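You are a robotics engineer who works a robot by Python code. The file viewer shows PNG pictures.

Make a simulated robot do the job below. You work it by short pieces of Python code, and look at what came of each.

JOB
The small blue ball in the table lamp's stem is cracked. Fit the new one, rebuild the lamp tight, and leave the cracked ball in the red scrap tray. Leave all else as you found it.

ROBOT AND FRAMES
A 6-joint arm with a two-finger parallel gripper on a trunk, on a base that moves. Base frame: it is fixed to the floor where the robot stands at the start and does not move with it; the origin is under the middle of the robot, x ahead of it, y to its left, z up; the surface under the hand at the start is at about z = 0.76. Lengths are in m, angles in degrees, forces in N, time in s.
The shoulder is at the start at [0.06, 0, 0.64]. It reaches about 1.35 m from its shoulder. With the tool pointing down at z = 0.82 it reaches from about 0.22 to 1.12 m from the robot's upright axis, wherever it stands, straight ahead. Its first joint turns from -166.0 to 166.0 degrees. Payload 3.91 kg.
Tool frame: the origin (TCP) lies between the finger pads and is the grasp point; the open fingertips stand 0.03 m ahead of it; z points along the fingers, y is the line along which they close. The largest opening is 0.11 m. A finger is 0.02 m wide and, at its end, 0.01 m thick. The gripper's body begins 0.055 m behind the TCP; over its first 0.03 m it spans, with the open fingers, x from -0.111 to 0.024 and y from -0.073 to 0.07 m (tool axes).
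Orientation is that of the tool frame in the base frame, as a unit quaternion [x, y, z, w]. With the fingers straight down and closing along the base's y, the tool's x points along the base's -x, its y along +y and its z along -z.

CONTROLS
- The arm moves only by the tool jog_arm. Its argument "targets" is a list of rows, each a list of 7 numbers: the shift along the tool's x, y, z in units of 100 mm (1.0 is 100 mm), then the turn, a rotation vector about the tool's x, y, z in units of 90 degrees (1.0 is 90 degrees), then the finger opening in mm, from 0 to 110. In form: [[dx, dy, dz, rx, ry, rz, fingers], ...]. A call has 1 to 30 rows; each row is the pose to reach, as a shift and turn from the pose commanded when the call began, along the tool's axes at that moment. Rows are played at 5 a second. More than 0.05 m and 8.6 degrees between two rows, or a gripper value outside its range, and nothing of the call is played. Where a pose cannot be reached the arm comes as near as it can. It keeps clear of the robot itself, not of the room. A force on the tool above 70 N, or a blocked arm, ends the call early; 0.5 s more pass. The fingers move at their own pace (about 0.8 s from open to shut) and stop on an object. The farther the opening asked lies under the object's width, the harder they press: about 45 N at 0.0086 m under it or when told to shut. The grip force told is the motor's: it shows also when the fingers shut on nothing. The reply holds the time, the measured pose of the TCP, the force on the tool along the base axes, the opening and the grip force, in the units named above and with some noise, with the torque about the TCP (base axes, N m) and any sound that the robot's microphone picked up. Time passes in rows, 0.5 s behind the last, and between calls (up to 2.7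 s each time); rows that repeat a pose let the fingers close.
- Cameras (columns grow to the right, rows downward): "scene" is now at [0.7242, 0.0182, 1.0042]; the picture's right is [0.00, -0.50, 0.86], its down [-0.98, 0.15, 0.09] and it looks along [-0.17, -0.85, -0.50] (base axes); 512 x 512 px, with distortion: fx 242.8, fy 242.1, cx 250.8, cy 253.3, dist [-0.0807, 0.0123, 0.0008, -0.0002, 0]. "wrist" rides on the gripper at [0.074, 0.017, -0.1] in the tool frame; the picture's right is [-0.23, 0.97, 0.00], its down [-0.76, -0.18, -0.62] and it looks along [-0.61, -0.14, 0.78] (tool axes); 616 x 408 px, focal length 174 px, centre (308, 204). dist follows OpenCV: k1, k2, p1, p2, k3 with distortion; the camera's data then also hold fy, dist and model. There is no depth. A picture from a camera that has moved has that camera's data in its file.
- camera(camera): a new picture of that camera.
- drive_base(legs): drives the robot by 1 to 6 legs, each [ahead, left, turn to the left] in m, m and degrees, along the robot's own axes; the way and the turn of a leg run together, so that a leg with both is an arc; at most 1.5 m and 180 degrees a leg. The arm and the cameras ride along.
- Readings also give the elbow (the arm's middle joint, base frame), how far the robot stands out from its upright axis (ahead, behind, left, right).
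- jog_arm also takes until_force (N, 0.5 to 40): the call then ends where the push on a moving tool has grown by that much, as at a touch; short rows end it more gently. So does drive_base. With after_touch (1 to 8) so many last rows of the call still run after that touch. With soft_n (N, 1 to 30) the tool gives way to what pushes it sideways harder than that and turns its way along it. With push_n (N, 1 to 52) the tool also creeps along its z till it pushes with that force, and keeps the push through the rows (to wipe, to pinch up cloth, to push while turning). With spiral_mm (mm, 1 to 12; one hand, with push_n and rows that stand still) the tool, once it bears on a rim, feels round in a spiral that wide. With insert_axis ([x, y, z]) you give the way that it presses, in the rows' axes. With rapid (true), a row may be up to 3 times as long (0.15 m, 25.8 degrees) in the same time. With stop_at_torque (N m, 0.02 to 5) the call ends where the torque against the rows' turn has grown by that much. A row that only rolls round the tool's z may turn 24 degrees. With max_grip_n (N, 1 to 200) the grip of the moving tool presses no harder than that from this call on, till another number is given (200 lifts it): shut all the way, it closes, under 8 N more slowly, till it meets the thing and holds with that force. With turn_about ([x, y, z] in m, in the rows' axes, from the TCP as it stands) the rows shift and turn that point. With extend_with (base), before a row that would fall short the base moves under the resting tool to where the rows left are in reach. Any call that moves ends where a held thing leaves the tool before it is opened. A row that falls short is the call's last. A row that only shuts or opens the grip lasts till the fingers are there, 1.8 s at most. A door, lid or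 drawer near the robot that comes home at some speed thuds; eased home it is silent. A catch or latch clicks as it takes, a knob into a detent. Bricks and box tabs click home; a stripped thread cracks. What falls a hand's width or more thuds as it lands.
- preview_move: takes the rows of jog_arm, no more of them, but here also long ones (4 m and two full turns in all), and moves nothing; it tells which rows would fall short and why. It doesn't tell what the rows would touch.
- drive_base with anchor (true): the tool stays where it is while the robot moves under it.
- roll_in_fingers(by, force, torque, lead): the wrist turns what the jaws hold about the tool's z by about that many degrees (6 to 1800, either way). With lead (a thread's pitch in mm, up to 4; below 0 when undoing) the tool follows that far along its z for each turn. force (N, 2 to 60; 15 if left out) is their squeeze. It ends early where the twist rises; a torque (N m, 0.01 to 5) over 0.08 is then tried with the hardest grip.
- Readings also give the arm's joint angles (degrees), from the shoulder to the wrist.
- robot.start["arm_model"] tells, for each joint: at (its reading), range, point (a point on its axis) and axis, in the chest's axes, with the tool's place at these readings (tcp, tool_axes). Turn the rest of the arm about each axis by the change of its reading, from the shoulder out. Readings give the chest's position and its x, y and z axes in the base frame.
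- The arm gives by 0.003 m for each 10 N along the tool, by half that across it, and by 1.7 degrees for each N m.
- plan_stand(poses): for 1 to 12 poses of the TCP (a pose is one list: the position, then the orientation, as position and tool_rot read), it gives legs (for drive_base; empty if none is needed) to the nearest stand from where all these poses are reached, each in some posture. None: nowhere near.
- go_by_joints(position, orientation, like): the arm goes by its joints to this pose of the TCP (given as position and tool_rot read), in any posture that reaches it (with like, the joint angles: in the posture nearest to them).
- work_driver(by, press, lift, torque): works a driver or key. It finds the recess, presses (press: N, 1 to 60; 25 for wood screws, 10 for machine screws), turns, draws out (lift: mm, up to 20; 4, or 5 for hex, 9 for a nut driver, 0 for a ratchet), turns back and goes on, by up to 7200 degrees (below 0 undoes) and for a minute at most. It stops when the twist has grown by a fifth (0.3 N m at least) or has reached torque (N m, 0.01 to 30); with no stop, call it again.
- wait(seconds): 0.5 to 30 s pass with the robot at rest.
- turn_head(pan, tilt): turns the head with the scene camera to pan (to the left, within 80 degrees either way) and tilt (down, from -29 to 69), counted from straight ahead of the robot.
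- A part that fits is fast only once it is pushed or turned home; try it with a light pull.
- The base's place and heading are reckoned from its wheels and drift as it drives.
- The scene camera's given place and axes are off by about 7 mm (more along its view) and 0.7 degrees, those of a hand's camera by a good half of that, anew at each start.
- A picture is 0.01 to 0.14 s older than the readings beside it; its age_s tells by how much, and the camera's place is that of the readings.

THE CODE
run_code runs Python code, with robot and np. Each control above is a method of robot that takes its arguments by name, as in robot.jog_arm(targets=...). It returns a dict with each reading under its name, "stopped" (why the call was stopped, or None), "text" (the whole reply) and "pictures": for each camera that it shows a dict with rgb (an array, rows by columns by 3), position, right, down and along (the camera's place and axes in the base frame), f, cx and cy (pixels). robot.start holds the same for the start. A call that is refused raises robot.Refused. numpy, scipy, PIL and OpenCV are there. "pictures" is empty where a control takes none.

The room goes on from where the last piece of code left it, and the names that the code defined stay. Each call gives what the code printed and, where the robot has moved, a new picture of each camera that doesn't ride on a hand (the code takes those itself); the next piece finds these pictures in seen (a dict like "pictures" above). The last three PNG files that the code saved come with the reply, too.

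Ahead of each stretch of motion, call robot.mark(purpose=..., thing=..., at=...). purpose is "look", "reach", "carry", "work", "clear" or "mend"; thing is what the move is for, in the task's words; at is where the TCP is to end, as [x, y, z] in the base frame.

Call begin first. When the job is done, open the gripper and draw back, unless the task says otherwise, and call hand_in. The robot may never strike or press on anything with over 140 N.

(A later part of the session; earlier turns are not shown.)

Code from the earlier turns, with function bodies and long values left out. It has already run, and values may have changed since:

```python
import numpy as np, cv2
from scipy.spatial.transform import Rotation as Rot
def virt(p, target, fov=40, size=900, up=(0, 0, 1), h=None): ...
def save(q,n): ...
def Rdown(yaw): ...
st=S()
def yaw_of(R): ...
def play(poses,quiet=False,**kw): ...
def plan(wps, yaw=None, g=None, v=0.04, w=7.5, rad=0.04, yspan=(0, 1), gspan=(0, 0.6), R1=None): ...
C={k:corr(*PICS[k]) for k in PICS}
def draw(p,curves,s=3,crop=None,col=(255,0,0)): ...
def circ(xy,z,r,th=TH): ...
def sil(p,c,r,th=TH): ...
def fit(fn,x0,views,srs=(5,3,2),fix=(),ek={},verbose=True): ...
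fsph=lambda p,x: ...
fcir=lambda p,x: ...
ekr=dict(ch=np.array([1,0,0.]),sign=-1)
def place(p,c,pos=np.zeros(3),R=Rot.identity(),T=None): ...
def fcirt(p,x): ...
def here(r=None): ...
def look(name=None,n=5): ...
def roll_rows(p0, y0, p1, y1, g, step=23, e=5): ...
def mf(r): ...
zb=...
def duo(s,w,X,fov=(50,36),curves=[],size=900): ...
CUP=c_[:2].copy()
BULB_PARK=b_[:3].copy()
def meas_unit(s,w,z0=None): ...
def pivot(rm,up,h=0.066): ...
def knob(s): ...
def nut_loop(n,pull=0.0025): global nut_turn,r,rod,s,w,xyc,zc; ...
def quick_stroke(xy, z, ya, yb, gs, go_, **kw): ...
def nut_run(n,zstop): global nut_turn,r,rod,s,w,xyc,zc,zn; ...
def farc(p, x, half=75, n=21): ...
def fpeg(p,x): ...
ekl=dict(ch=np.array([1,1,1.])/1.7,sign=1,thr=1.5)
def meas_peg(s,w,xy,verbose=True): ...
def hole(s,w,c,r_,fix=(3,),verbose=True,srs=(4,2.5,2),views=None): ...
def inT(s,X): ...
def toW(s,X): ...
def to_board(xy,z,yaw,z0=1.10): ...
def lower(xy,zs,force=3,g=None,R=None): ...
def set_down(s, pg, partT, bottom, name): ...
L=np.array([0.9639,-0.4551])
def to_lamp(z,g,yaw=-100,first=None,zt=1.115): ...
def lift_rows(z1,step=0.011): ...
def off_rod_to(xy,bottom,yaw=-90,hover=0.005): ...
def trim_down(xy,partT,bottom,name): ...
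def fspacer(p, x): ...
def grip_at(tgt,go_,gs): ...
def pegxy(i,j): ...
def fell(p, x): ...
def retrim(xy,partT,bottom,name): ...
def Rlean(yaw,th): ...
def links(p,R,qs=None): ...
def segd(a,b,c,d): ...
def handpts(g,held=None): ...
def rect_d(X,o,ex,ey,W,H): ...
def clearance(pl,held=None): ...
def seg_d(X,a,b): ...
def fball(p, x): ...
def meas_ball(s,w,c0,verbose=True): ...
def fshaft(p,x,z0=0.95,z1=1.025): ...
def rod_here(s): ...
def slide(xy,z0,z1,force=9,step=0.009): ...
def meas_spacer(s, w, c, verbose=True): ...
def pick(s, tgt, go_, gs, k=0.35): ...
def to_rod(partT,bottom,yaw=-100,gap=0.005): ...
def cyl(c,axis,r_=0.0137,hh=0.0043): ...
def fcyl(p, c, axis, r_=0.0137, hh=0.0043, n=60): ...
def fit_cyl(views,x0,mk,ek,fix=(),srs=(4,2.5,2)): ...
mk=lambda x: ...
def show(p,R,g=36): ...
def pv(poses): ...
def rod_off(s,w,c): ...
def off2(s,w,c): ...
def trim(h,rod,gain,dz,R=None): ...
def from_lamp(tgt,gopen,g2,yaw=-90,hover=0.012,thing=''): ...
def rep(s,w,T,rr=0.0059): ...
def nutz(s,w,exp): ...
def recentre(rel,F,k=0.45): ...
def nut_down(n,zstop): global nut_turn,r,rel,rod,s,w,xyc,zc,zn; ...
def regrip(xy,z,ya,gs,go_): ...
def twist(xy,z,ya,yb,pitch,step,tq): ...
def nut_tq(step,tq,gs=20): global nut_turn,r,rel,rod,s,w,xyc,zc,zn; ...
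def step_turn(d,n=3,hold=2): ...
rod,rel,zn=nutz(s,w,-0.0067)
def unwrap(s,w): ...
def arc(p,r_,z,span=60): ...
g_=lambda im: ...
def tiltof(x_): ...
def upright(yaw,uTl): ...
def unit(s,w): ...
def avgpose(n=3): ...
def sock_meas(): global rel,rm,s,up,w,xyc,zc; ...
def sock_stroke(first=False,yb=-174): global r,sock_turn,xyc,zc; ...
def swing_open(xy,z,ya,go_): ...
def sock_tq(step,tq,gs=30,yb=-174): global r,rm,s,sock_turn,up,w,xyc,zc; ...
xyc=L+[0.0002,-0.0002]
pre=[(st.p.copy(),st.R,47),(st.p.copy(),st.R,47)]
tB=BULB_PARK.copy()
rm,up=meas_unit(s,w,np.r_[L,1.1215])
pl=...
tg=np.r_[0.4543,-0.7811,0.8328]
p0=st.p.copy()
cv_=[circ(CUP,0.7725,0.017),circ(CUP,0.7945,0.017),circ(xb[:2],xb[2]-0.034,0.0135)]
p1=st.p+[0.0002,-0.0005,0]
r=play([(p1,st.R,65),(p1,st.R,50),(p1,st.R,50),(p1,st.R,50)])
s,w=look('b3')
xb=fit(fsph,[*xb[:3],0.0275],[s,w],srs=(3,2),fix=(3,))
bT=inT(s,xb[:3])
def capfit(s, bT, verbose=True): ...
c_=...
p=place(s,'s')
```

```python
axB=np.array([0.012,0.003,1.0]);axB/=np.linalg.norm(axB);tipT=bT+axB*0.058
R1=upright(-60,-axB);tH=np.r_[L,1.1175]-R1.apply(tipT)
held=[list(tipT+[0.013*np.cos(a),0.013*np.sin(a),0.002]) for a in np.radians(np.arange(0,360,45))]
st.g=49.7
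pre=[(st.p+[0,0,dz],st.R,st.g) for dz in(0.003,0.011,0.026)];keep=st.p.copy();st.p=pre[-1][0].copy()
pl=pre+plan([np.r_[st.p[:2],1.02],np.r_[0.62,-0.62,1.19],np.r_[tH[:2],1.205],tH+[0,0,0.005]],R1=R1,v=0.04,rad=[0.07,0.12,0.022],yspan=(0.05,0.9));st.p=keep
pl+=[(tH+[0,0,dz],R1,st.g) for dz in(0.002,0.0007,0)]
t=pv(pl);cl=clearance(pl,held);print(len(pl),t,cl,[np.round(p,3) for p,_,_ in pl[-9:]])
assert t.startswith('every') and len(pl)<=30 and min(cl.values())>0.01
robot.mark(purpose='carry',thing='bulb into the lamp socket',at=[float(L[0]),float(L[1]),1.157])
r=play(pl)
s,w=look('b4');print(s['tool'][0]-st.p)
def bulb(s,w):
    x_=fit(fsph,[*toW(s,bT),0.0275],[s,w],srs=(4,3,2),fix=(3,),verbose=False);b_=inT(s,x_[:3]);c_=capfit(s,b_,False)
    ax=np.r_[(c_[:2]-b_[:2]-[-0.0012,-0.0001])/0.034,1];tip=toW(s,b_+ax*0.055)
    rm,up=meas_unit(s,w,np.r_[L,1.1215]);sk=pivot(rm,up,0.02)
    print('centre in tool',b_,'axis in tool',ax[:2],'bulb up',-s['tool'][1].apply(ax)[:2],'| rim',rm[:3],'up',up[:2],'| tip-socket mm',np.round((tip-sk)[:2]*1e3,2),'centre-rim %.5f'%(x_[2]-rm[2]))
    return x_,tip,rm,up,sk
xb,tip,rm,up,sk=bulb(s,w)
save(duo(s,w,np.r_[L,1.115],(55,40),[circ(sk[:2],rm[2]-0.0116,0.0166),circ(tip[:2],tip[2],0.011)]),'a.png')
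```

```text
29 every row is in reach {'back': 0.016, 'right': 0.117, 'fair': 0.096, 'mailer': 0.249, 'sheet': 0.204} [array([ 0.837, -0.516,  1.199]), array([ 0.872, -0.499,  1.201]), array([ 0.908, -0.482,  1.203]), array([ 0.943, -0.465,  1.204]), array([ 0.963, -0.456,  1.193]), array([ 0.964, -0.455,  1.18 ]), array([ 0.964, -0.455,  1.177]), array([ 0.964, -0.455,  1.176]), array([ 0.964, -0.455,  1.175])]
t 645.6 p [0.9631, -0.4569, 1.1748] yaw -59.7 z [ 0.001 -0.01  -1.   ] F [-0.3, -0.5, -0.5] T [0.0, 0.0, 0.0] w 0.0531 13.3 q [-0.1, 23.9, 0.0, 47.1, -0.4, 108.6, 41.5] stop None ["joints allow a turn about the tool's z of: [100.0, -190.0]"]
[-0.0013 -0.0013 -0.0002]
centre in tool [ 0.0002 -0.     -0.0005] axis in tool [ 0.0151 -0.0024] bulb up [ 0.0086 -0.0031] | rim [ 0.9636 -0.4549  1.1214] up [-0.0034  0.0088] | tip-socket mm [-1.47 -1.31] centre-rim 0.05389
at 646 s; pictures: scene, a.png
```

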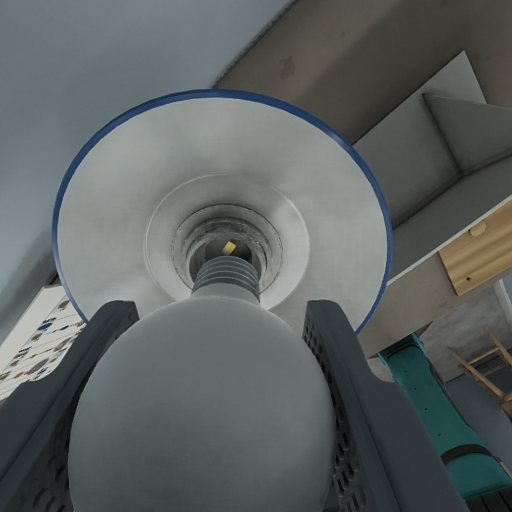

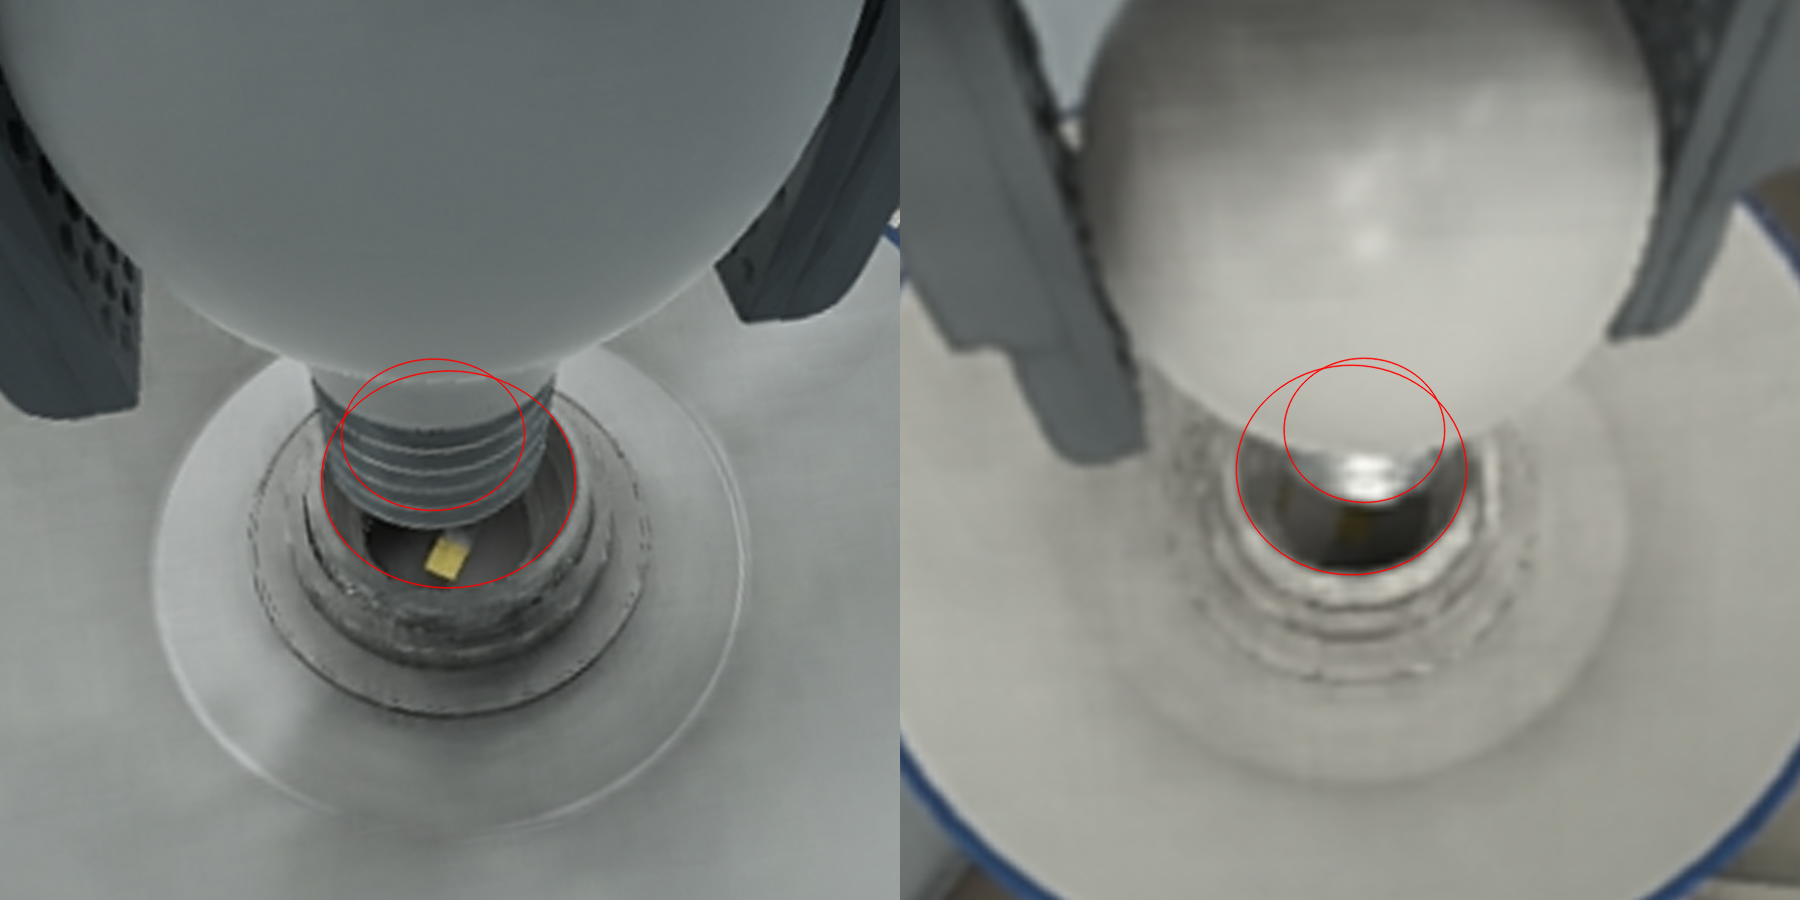

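```python
bup=-s['tool'][1].apply(np.r_[0.014,0,1]);Rc_=Rot.align_vectors([[0,0,1]],[bup])[0]
p,R=s['tool'];dp=tip+Rc_.apply(p-tip)-p+np.r_[(sk-tip)[:2]*0.7,-0.0095];p0=st.p.copy();R1=Rc_*st.R
r=play([(p0+dp*[1,1,0.3],R1,st.g),(p0+dp*[1,1,0.75],R1,st.g),(p0+dp,R1,st.g),(p0+dp,R1,st.g)],quiet=True);print(mf(r))
s,w=look('b5');xb,tip,rm,up,sk=bulb(s,w)
save(duo(s,w,np.r_[L,1.115],(55,40),[circ(sk[:2],rm[2]-0.0116,0.0166)]),'a.png')
```

```text
[-0.8 -0.1 -0.5]
centre in tool [ 0.0002 -0.     -0.0005] axis in tool [ 0.0153 -0.0017] bulb up [ 0.0078 -0.0041] | rim [ 0.9642 -0.4551  1.1216] up [-0.0045  0.008 ] | tip-socket mm [-0.33  0.44] centre-rim 0.04515
at 647 s; pictures: scene, a.png
```

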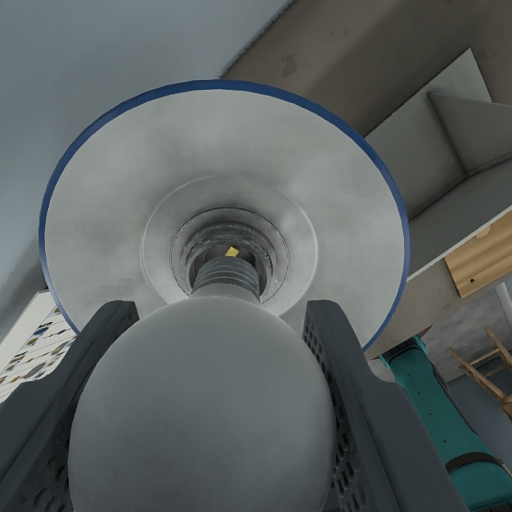

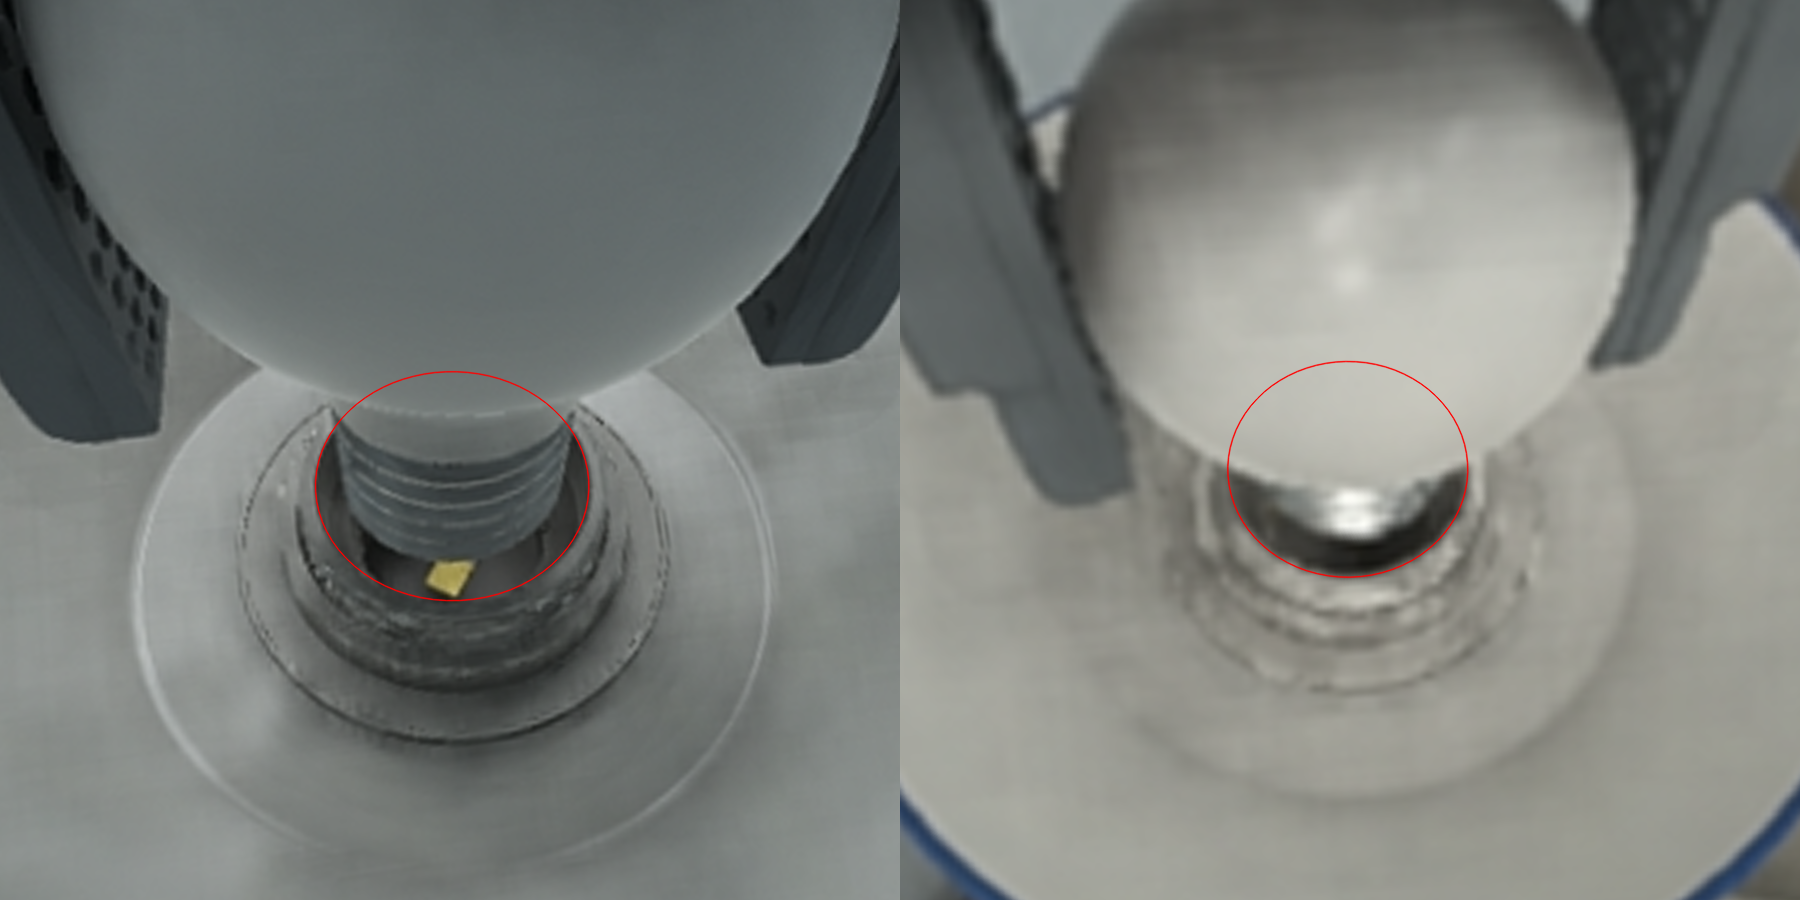

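```python
xy=st.p[:2]+[0.0002,-0.0004];z0=st.p[2]
r=lower(xy,[z0-0.001,z0-0.003,z0-0.0055,z0-0.0075,z0-0.009,z0-0.0103,z0-0.0115,z0-0.0127,z0-0.014],force=3)
s,w=look('b6');xb,tip,rm,up,sk=bulb(s,w)
save(duo(s,w,np.r_[L,1.115],(55,40),[circ(sk[:2],rm[2]-0.0116,0.0166)]),'a.png')
```

```text
t 648.8 p [0.9633, -0.4546, 1.1576] yaw -59.7 z [ 0.004 -0.009 -1.   ] F [1.0, 1.6, -2.1] T [-0.03, 0.02, 0.02] w 0.0532 13.6 q [-0.2, 22.9, 0.0, 50.8, -0.4, 105.7, 41.7] stop stopped in row 8: the force on the tool changed by as much as was asked; the commanded pose now lies on the row's line, as far along as the tool got ["joints allow a turn about the tool's z of: [110.0, -190.0]", "stopped in row 8: the force on the tool changed by as much as was asked; the commanded pose now lies on the row's line, as far along as the tool got"]
centre in tool [ 0.0002  0.     -0.0005] axis in tool [ 0.0287 -0.0017] bulb up [ 0.0119 -0.0152] | rim [ 0.9637 -0.4548  1.122 ] up [0.0051 0.003 ] | tip-socket mm [-0.39  1.05] centre-rim 0.03546
at 649 s; pictures: scene, a.png
```

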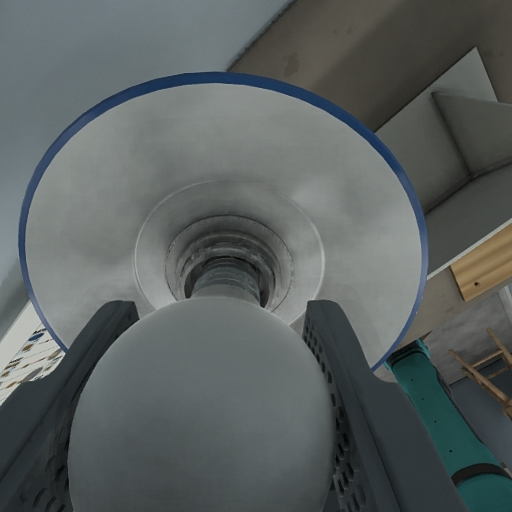

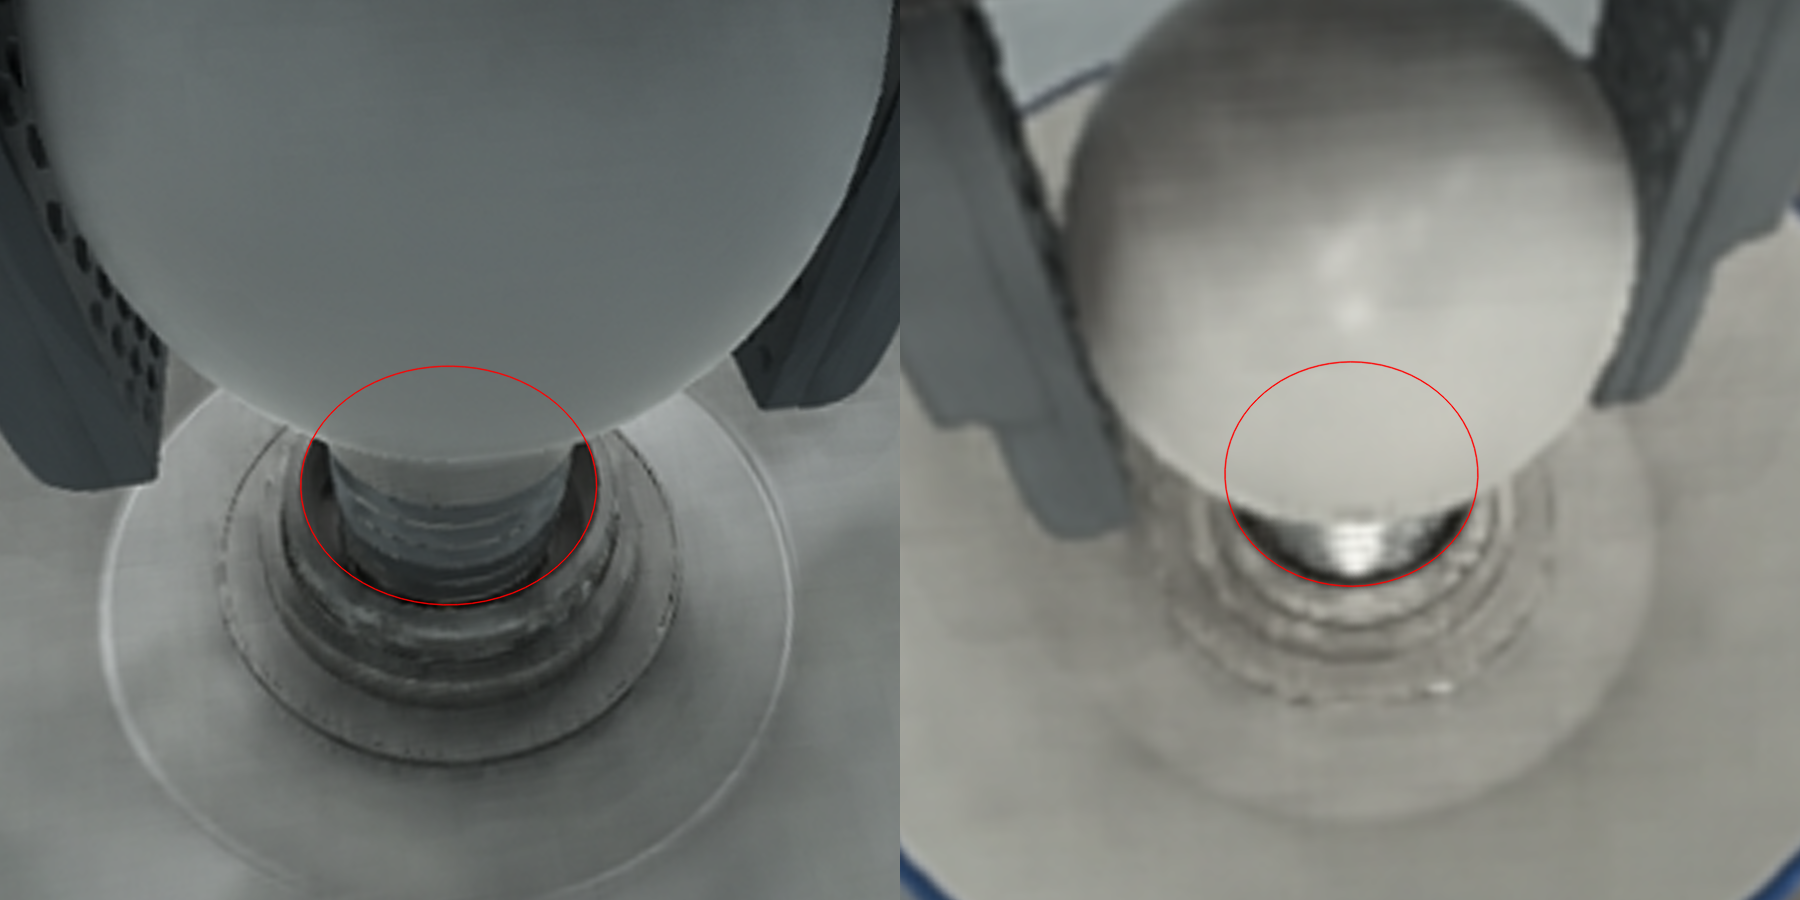

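```python
print((xb[:2]-L)*1e3,(pivot(rm,up,0.0704)[:2]-L)*1e3)
robot.mark(purpose='work',thing='bulb, screwed into the socket',at=[float(L[0]),float(L[1]),1.146])
cap=pivot(rm,up,0.0704);here();p0,R0=st.p.copy(),st.R;dxy=(cap[:2]-xb[:2])*0.8
y0=yaw_of(R0);A=-172-y0;n=14;rows=[];Rl=(Rdown(y0)*R0.inv()).as_rotvec()
for i in range(n):
    u=(i+1)/n;a=min(1,u*3)
    rows.append((p0+np.r_[dxy*a,-0.0015+0.00363*A*u/360],Rot.from_euler('z',A*u,degrees=True)*Rot.from_rotvec(Rl*u)*R0,st.g))
rows+=[rows[-1]]*2
assert pv(rows).startswith('every')
r=play(rows,stop_at_torque=0.12);print(mf(r));bulb_turn=-A
s,w=look('b7');xb,tip,rm,up,sk=bulb(s,w);print('expected %.5f'%(0.0355-bulb_turn*0.00363/360))
```

```text
[0.0095 0.4456] [-0.5106  0.0773]
t 652.3 p [0.9641, -0.4556, 1.155] yaw -172.4 z [ 0.002 -0.004 -1.   ] F [-0.3, 0.7, 2.2] T [-0.19, -0.04, 0.01] w 0.0532 13.6 q [-0.1, 23.0, 0.0, 50.8, -0.1, 105.9, 154.3] stop None ['mean force: [0.09, 0.93, 3.1]', "joints allow a turn about the tool's z of: [0.0, -300.0]"]
[0.09 0.93 3.1 ]
centre in tool [ 0.0002 -0.0003 -0.0005] axis in tool [0.0263 0.0124] bulb up [-0.0285  0.0127] | rim [ 0.9645 -0.4553  1.1212] up [ 0.006  -0.0017] | tip-socket mm [ 1.86 -0.78] centre-rim 0.03426
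expected 0.03437
at 652 s; pictures: scene
```

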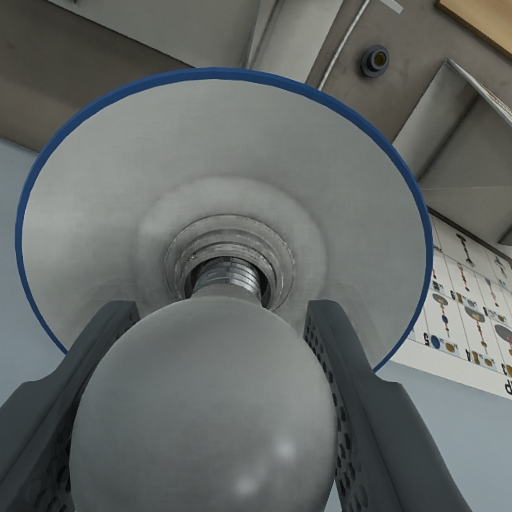

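```python
PB=0.00363/360
def bulb_meas():
    global s,w,xb,rm,up,rel
    s,w=look(n=2);xb=fit(fsph,[*s['tool'][0],0.0275],[s,w],srs=(4,3,2),fix=(3,),verbose=False);rm,up=meas_unit(s,w,np.r_[L,1.1215])
    rel=s['tool'][0]-xb[:3];exp=0.0354-bulb_turn*PB;hh=xb[2]-rm[2]
    print(r['t'],'turn %.0f'%bulb_turn,'h %.5f exp %.5f'%(hh,exp),'rel',np.round(rel*1e3,1),'bulb-L',np.round((xb[:2]-L)*1e3,1),'up',up[:2],'rim %.4f'%rm[2],'F',r['force'],r['wrist_torque'],r['gripper_force'],r['stopped'])
    return hh,exp
def bulb_stroke(ya=-52,yb=-172):
    global r,bulb_turn,xyc,zb
    z0=1.1215+0.0354-bulb_turn*PB+zb;z1=z0-(ya-yb)*PB;p0=np.r_[xyc,z0];p1=np.r_[xyc,z1]
    y=yaw_of(st.R);e=ya-6;n=int(np.ceil((e-y)/23.5))
    rows=[(st.p.copy(),st.R,63)]+[(st.p.copy(),Rot.from_euler('z',(e-y)*(i+1)/n,degrees=True)*st.R,63) for i in range(n)]+[(p0,Rdown(ya),63),(p0,Rdown(ya),50)]
    rows+=roll_rows(p0,ya,p1,yb,50)
    r=play(rows,quiet=True);bulb_turn+=ya-yb
    hh,exp=bulb_meas()
    zb-=0.4*np.clip(rel[2],-0.001,0.001);xyc=xyc-0.25*np.clip(s['tool'][0][:2]-L-np.array(r['force'][:2])*0.00015,-0.0012,0.0012)
    return not(r['stopped'] or abs(hh-exp)>0.0005 or abs(r['wrist_torque'][2])>0.12)
xyc=L+[0.0002,0.0];zb=0.0003
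ok=True
for i in range(3):
    if ok: ok=bulb_stroke()
```

```text
656.9 turn 232 h 0.03297 exp 0.03306 rel [-1.3 -0.4  0.6] bulb-L [ 2.  -0.3] up [ 0.0249 -0.0022] rim 1.1214 F [-0.6, 3.4, 1.5] [-0.02, 0.04, -0.01] 10.9 None
661.5 turn 352 h 0.03187 exp 0.03185 rel [-0.1 -0.3 -0.7] bulb-L [ 1.7 -0.1] up [ 0.0139 -0.0023] rim 1.1218 F [-1.6, 1.4, -0.1] [0.07, 0.07, 0.01] 15.2 None
665.9 turn 472 h 0.03059 exp 0.03064 rel [-0.1 -0.3  0.6] bulb-L [ 1.8 -0.1] up [ 0.0105 -0.0019] rim 1.1219 F [-0.2, 1.8, 1.5] [-0.03, 0.03, -0.01] 13.7 None
at 666 s; pictures: scene
```

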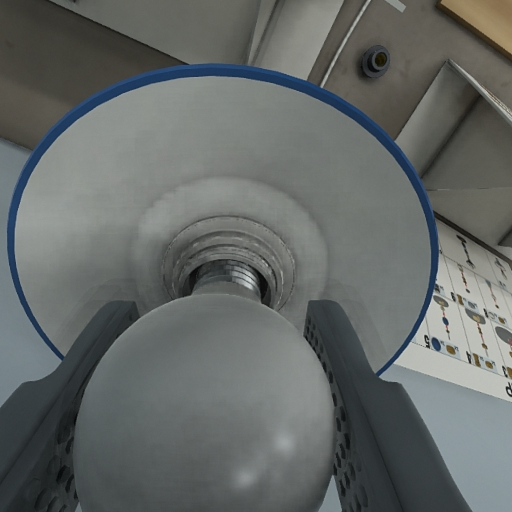

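```python
xyc=xyc+[-0.0003,0]
for i in range(4):
    if ok: ok=bulb_stroke()
print(xyc-L,zb)
```

```text
670.3 turn 592 h 0.02944 exp 0.02943 rel [-0.6 -0.4  0.2] bulb-L [0.3 0.4] up [0.0016 0.002 ] rim 1.1212 F [0.2, -1.1, 1.4] [0.0, -0.04, 0.04] 11.9 None
674.7 turn 712 h 0.02822 exp 0.02822 rel [ 0.6 -0.2  0.6] bulb-L [0.  0.5] up [-0.0063  0.001 ] rim 1.1214 F [1.1, 2.1, 3.1] [0.12, -0.04, 0.01] 15.6 None
679.5 turn 832 h 0.02700 exp 0.02701 rel [-0.1 -0.3 -0.8] bulb-L [-0.1  0.9] up [-0.0016  0.0026] rim 1.1212 F [0.2, -0.4, 0.7] [0.02, -0.05, 0.01] 12.3 None
684.1 turn 952 h 0.02573 exp 0.02580 rel [-1.1 -0.3 -0.3] bulb-L [0.1 0.1] up [ 0.0049 -0.0005] rim 1.1218 F [0.0, -0.9, 0.4] [-0.01, 0.01, 0.02] 12.2 None
[-0.0007  0.0004] 0.000203679278125157
at 684 s; pictures: scene
```

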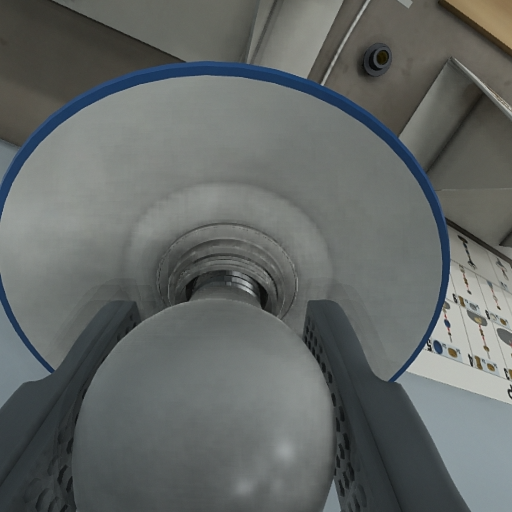

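```python
xyc=L+[-0.0004,0.0002]
ok=bulb_stroke(-52,-142)
T=r['wrist_torque'][2]
for i in range(4):
    if T>0.17: break
    st.p=st.p-[0,0,0.00008];r=step_turn(-8,n=2,hold=2);bulb_turn+=8;T=r['wrist_torque'][2];hh,exp=bulb_meas()
```

```text
688.3 turn 1042 h 0.02489 exp 0.02489 rel [-0.3 -0.5  0.5] bulb-L [1.2 0.2] up [ 0.0095 -0.0024] rim 1.1215 F [-1.7, -1.0, -0.1] [-0.08, 0.05, 0.05] 16.6 None
689.3 yaw -150.1 T [0.0, -0.04, 0.02] F [-0.04  0.24  0.42] 0.0532 15.0 None []
689.3 turn 1050 h 0.02481 exp 0.02481 rel [-0.3 -0.4  0.5] bulb-L [ 1.1 -0.1] up [ 0.0122 -0.0052] rim 1.1212 F [-0.4, -0.6, -0.1] [0.0, -0.04, 0.02] 15.0 None
690.6 yaw -158.0 T [-0.03, -0.05, 0.04] F [ 0.62 -0.17  0.52] 0.0532 15.4 None []
690.6 turn 1058 h 0.02473 exp 0.02473 rel [-0.4 -0.4  0.5] bulb-L [1.1 0.2] up [ 0.0104 -0.0044] rim 1.1217 F [0.2, 0.1, 1.3] [-0.03, -0.05, 0.04] 15.4 None
691.5 yaw -165.9 T [-0.04, -0.07, 0.08] F [ 1.18 -1.76  3.14] 0.0532 15.7 None []
691.5 turn 1066 h 0.02465 exp 0.02465 rel [-0.4 -0.3  0.5] bulb-L [0.8 0.3] up [ 0.0061 -0.003 ] rim 1.1216 F [1.8, -1.4, 3.9] [-0.04, -0.07, 0.08] 15.7 None
692.4 yaw -173.7 T [-0.14, -0.02, 0.11] F [-0.08 -1.13  0.91] 0.0532 16.0 None []
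692.4 turn 1074 h 0.02454 exp 0.02457 rel [-0.5 -0.3  0.5] bulb-L [0.8 0.4] up [ 0.0075 -0.0036] rim 1.1213 F [-0.2, -0.3, 0.7] [-0.14, -0.02, 0.11] 16.0 None
at 692 s; pictures: scene
```

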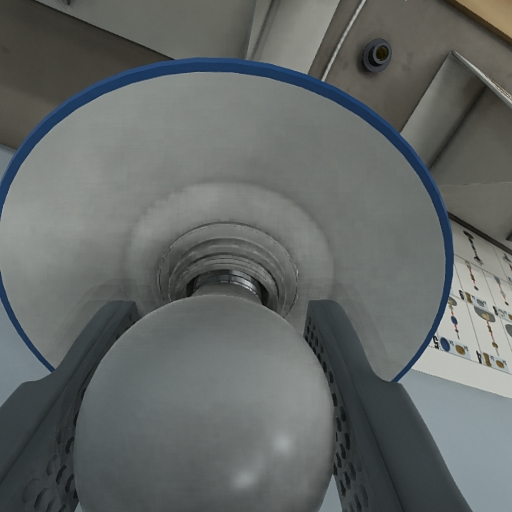

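```python
for k in('5','6'):
    s_,w_=C[k+'s'],C[k+'w']
    x_=fit(fsph,[*L,1.146,0.0275],[s_,w_],srs=(5,3,2),fix=(3,),verbose=False);m_=fit(fcirt,np.r_[L,1.1213,0.0687,0,0],[s_,w_],fix=(3,),ek=ekr,srs=(8,4,2),verbose=False);print(k,x_[2]-m_[2])
print(clearance([(st.p,Rdown(y),50) for y in(-174,)]),clearance([(st.p,Rdown(y),50) for y in(-184,)]),pv([(st.p,Rdown(-184),50)]))
```

```text
5 0.02465953434703083
6 0.026289019120831147
{'back': 0.01, 'right': 0.602, 'fair': 0.151, 'mailer': 0.227, 'sheet': 0.197} {'back': 0.013, 'right': 0.605, 'fair': 0.155, 'mailer': 0.227, 'sheet': 0.193} would fall short: row 1 (row 1: the arm would meet the robot's body; short by 0.0 m and 8.0 degrees; no clear posture reaches the last pose from here; it does with the base 0.1 m ahead and 0.0 to the left; it does with the tool turned by [10.0, -11.0, 0.0] degrees about the base axes; with extend_with the robot looks for a place from which the rows are in reach)
at 692 s; pictures: scene
```

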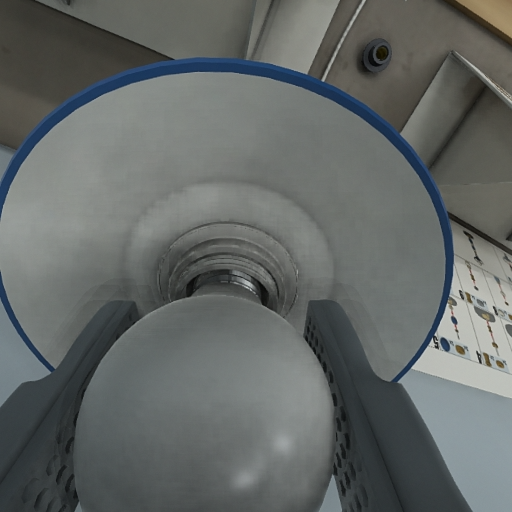

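```python
p0=np.r_[xyc+[-0.0002,-0.0001],st.p[2]]
rows=[(st.p.copy(),st.R,63),(st.p.copy(),Rot.from_euler('z',19,degrees=True)*st.R,63),(st.p.copy(),Rot.from_euler('z',38,degrees=True)*st.R,63),(p0,Rdown(-130),63),(p0,Rdown(-130),63),(p0,Rdown(-130),49.5),(p0,Rdown(-130),49.5)]
r=play(rows,quiet=True);hh,exp=bulb_meas();T=0
for i in range(3):
    if T>0.19: break
    r=step_turn(-7,n=2,hold=2);bulb_turn+=7;T=r['wrist_torque'][2];hh,exp=bulb_meas()
```

```text
694.7 turn 1074 h 0.02455 exp 0.02457 rel [-0.1 -0.4  0.3] bulb-L [-0.1  0.5] up [-0.0017 -0.    ] rim 1.1215 F [-0.1, -2.7, 1.0] [-0.04, -0.08, -0.03] 17.1 None
695.7 yaw -136.2 T [-0.05, -0.11, 0.48] F [ 1.06 -1.38  1.39] 0.0532 16.7 None []
695.7 turn 1081 h 0.02457 exp 0.02450 rel [0.3 0.1 0.3] bulb-L [-0.6  0. ] up [-0.0077 -0.0012] rim 1.1218 F [1.9, -0.6, 0.9] [-0.05, -0.11, 0.48] 16.7 None
at 696 s; pictures: scene
```

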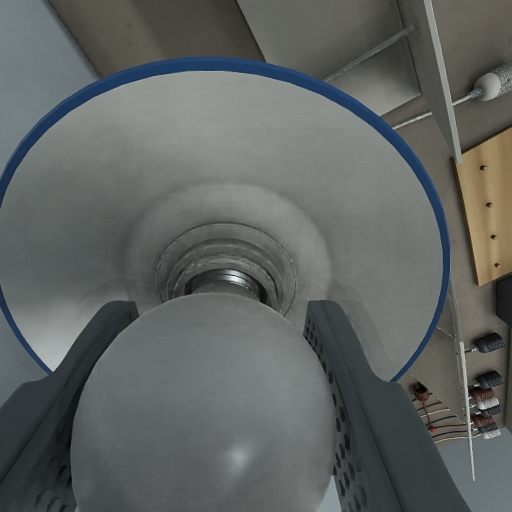

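```python
print([l for l in r['text'].split('\n') if l.split(':')[0] not in('t','position','tool_rot','joint angles','elbow','chest position','chest axes','stands out')])
pE=np.r_[0.745,-0.43,1.18]
robot.mark(purpose='clear',thing='bulb, the rebuilt lamp',at=[float(v) for v in pE])
p1=st.p+[0.0006,0.0001,0];R1=Rot.from_euler('z',1.0,degrees=True)*st.R
r=play([(p1,R1,st.g),(p1,R1,st.g),(p1,R1,72),(p1,R1,72)],quiet=True);hh,exp=bulb_meas()
d=Rdown(yaw_of(st.R)).apply([-1,0,0])
pl=plan([st.p+[0,0,0.04],st.p+[0,0,0.048]+d*0.06,pE],yaw=-165,g=90,v=0.03,rad=[0.02,0.04],yspan=(0.45,1),gspan=(0,0.3))
t=pv(pl);cl=clearance(pl);print(len(pl),t,cl)
for p,R,g in pl[:8]: print(np.round(p,3),'bulb in tool',np.round(R.inv().apply(xb[:3]-p),3),round(g))
```

```text
['force: [1.9, -0.6, 0.9]', 'mean force: [1.06, -1.38, 1.39]', 'wrist_torque: [-0.05, -0.11, 0.48]', 'gripper_width: 0.0532', 'gripper_force: 16.7', "joints allow a turn about the tool's z of: [30.0, -270.0]", 'robot x, y, heading: [0.1533, -0.1924, -18.1]', 'head pan, tilt: [0.1, 27.9]']
696.7 turn 1081 h 0.02442 exp 0.02450 rel [ 1.3 -0.6  0.2] bulb-L [-0.  -0.1] up [-0.007  -0.0009] rim 1.1211 F [0.0, 0.3, 0.2] [-0.01, -0.02, -0.01] 0.0 None
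12 every row is in reach {'back': 0.03, 'right': 0.517, 'fair': 0.126, 'mailer': 0.223, 'sheet': 0.222}
[ 0.964 -0.455  1.155] bulb in tool [-0.    0.    0.01] 74
[ 0.963 -0.455  1.174] bulb in tool [0.001 0.    0.028] 78
[ 0.948 -0.47   1.189] bulb in tool [0.021 0.    0.044] 84
[ 0.926 -0.485  1.192] bulb in tool [0.048 0.004 0.047] 90
[ 0.899 -0.487  1.192] bulb in tool [0.069 0.022 0.047] 90
[ 0.873 -0.479  1.19 ] bulb in tool [0.084 0.042 0.045] 90
[ 0.848 -0.469  1.188] bulb in tool [0.102 0.057 0.043] 90
[ 0.822 -0.459  1.186] bulb in tool [0.124 0.069 0.041] 90
at 697 s; pictures: scene
```

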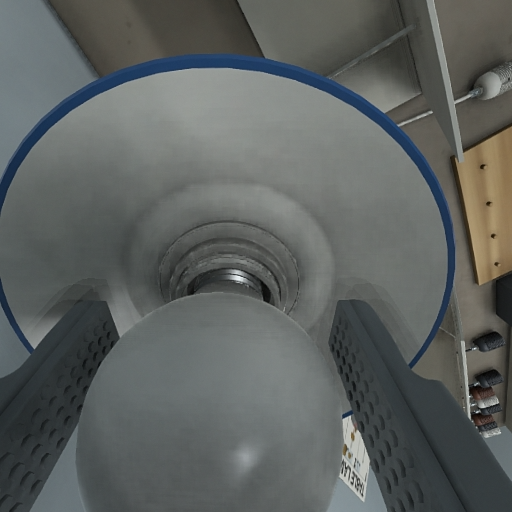

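```python
r=play(pl)
s,w=look('f1',6);print(knob(s))
rm,up=meas_unit(s,w,np.r_[L,1.1215]);print(rm,up)
save(virt(s,np.r_[L,1.0],62,1100),'a.png')
save(cv2.resize(w['rgb'],None,fx=2,fy=2,interpolation=cv2.INTER_CUBIC),'b.png')
for k in('13','s15'):
    s_,w_=C[k+'s'],C[k+'w'];rm_,up_=meas_unit(s_,w_,np.r_[L,1.1215])
    f_=fit(fcirt,np.r_[rm_[:2],rm_[2]-0.0228,0.0277,0,0],[s_],srs=(2.5,2,1.5),fix=(3,4,5),ek=dict(ch=np.ones(3)/1.7,sign=1),verbose=False)
    x_=fit(fcirt,np.r_[rm_[:2],rm_[2]-0.012,0.0166,0,0],[s_],srs=(3,2,1.5),fix=(3,4,5),ek=ekl,verbose=False);print(k,'ring flange, shell top under rim',f_[2]-rm_[2],x_[2]-rm_[2])
```

```text
t 699.6 p [0.7466, -0.4316, 1.1781] yaw -165.2 z [ 0.002  0.    -1.   ] F [0.0, -0.3, -1.1] T [-0.02, 0.02, 0.0] w 0.09 0.0 q [4.3, 0.2, 0.0, 78.4, 0.0, 101.1, 142.7] stop None ["joints allow a turn about the tool's z of: [20.0, -310.0]"]
(array([ 0.9175, -0.4402]), array([ 0.9644, -0.4549,  0.779 ,  0.0773]), np.float64(162.2))
[ 0.9632 -0.455   1.1212  0.0687 -0.0001 -0.0055] [-0.0055  0.0001  1.    ]
13 ring flange, shell top under rim -0.022788983437871613 -0.011053101892622097
s15 ring flange, shell top under rim -0.02315169518430671 -0.011379360867668664
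at 700 s; pictures: scene, a.png, b.png
```

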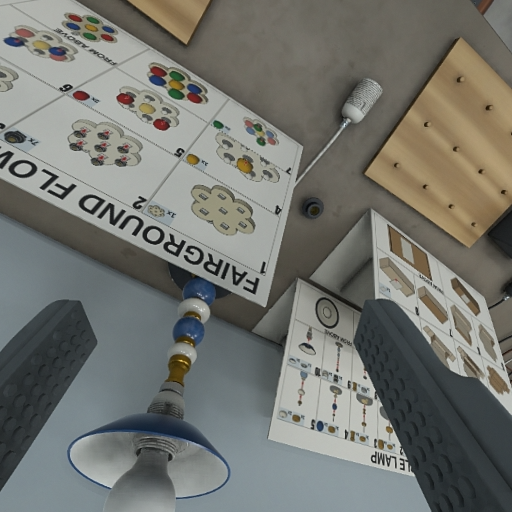

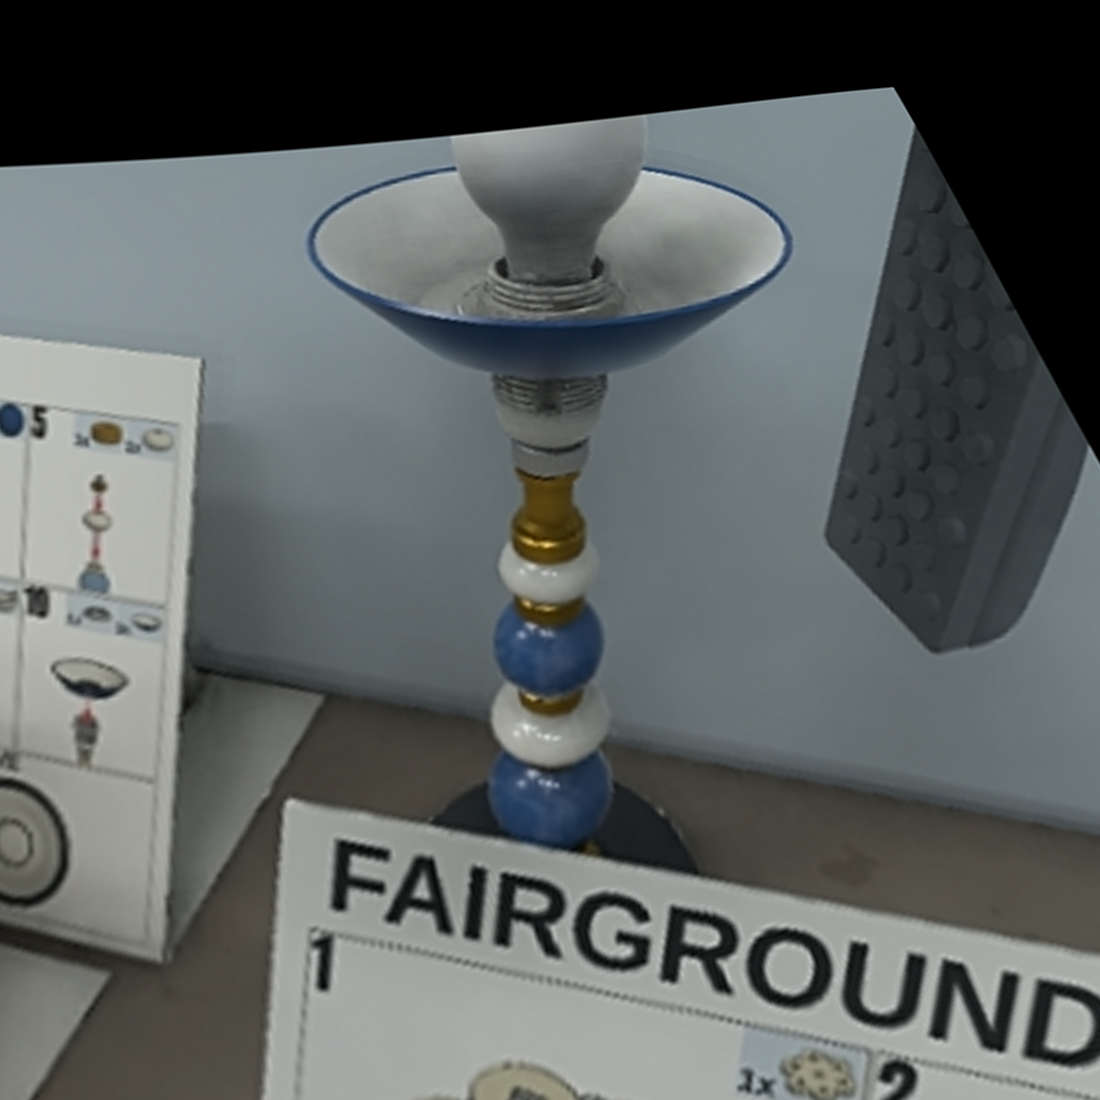

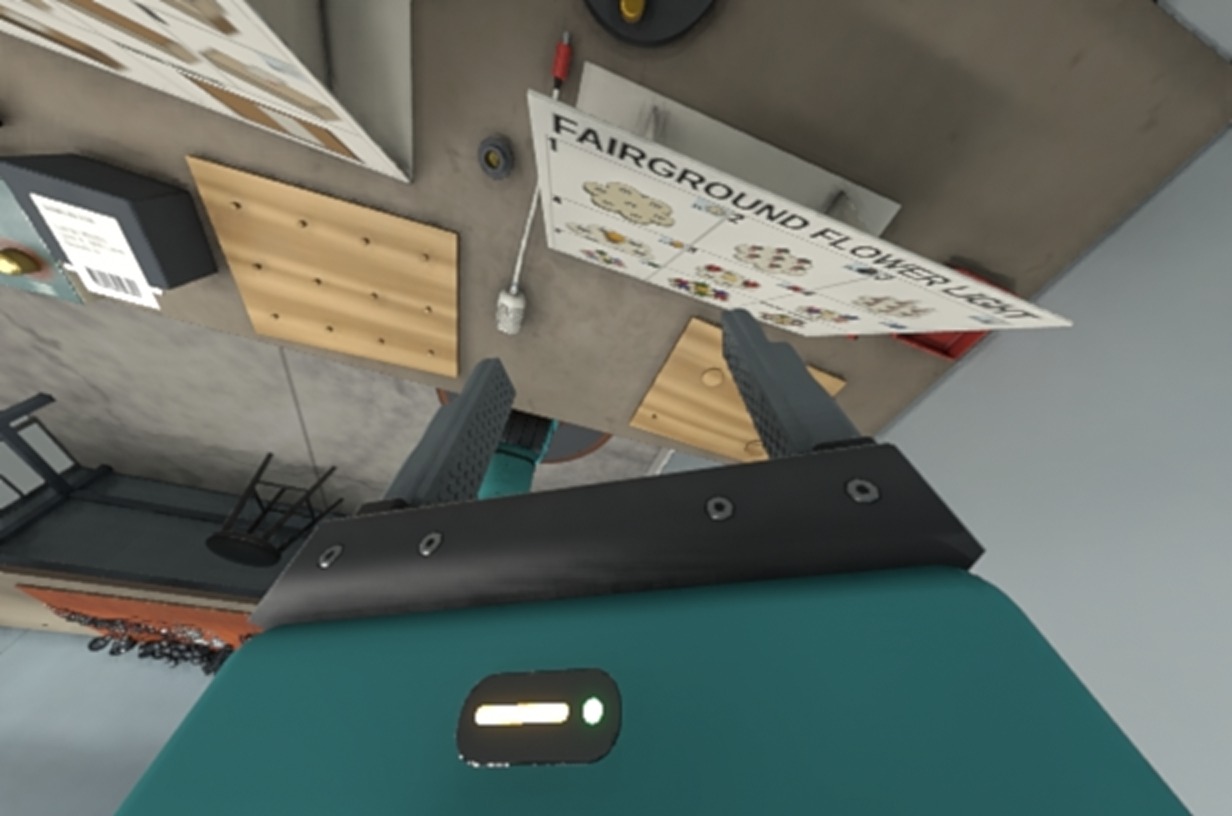

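```python
print([(k,np.round(C[k+'s']['tool'][0],3)) for k in('40','41')])
TR=np.r_[C['41s']['tool'][0][:2],0.785]
ims=[virt(C[k],TR,f,450)['rgb'] for k,f in(('b1w',40),('b2w',40),('b7w',16),('u9w',16))]
top_=np.hstack(ims)
a=virt(C['2s'],np.r_[L,0.98],42,900)['rgb'];b=virt(s,np.r_[L,0.98],62,900)['rgb']
save(np.vstack([top_,np.hstack([a,b])]),'a.png')
k_=fit(fcir,[0.910,-0.4395,0.797,0.009],[w],srs=(4,2),fix=(2,3),ek=dict(ch=np.array([1,0.5,-1.]),sign=-1));print(np.degrees(np.arctan2(*(k_[:2]-L)[::-1])))
```

```text
[('40', array([ 0.626, -0.919,  0.832])), ('41', array([ 0.625, -0.919,  0.809]))]
[ 0.9089 -0.4401  0.797   0.009 ] n [34] med px 0.34
164.79596641983716
at 700 s; pictures: a.png
```

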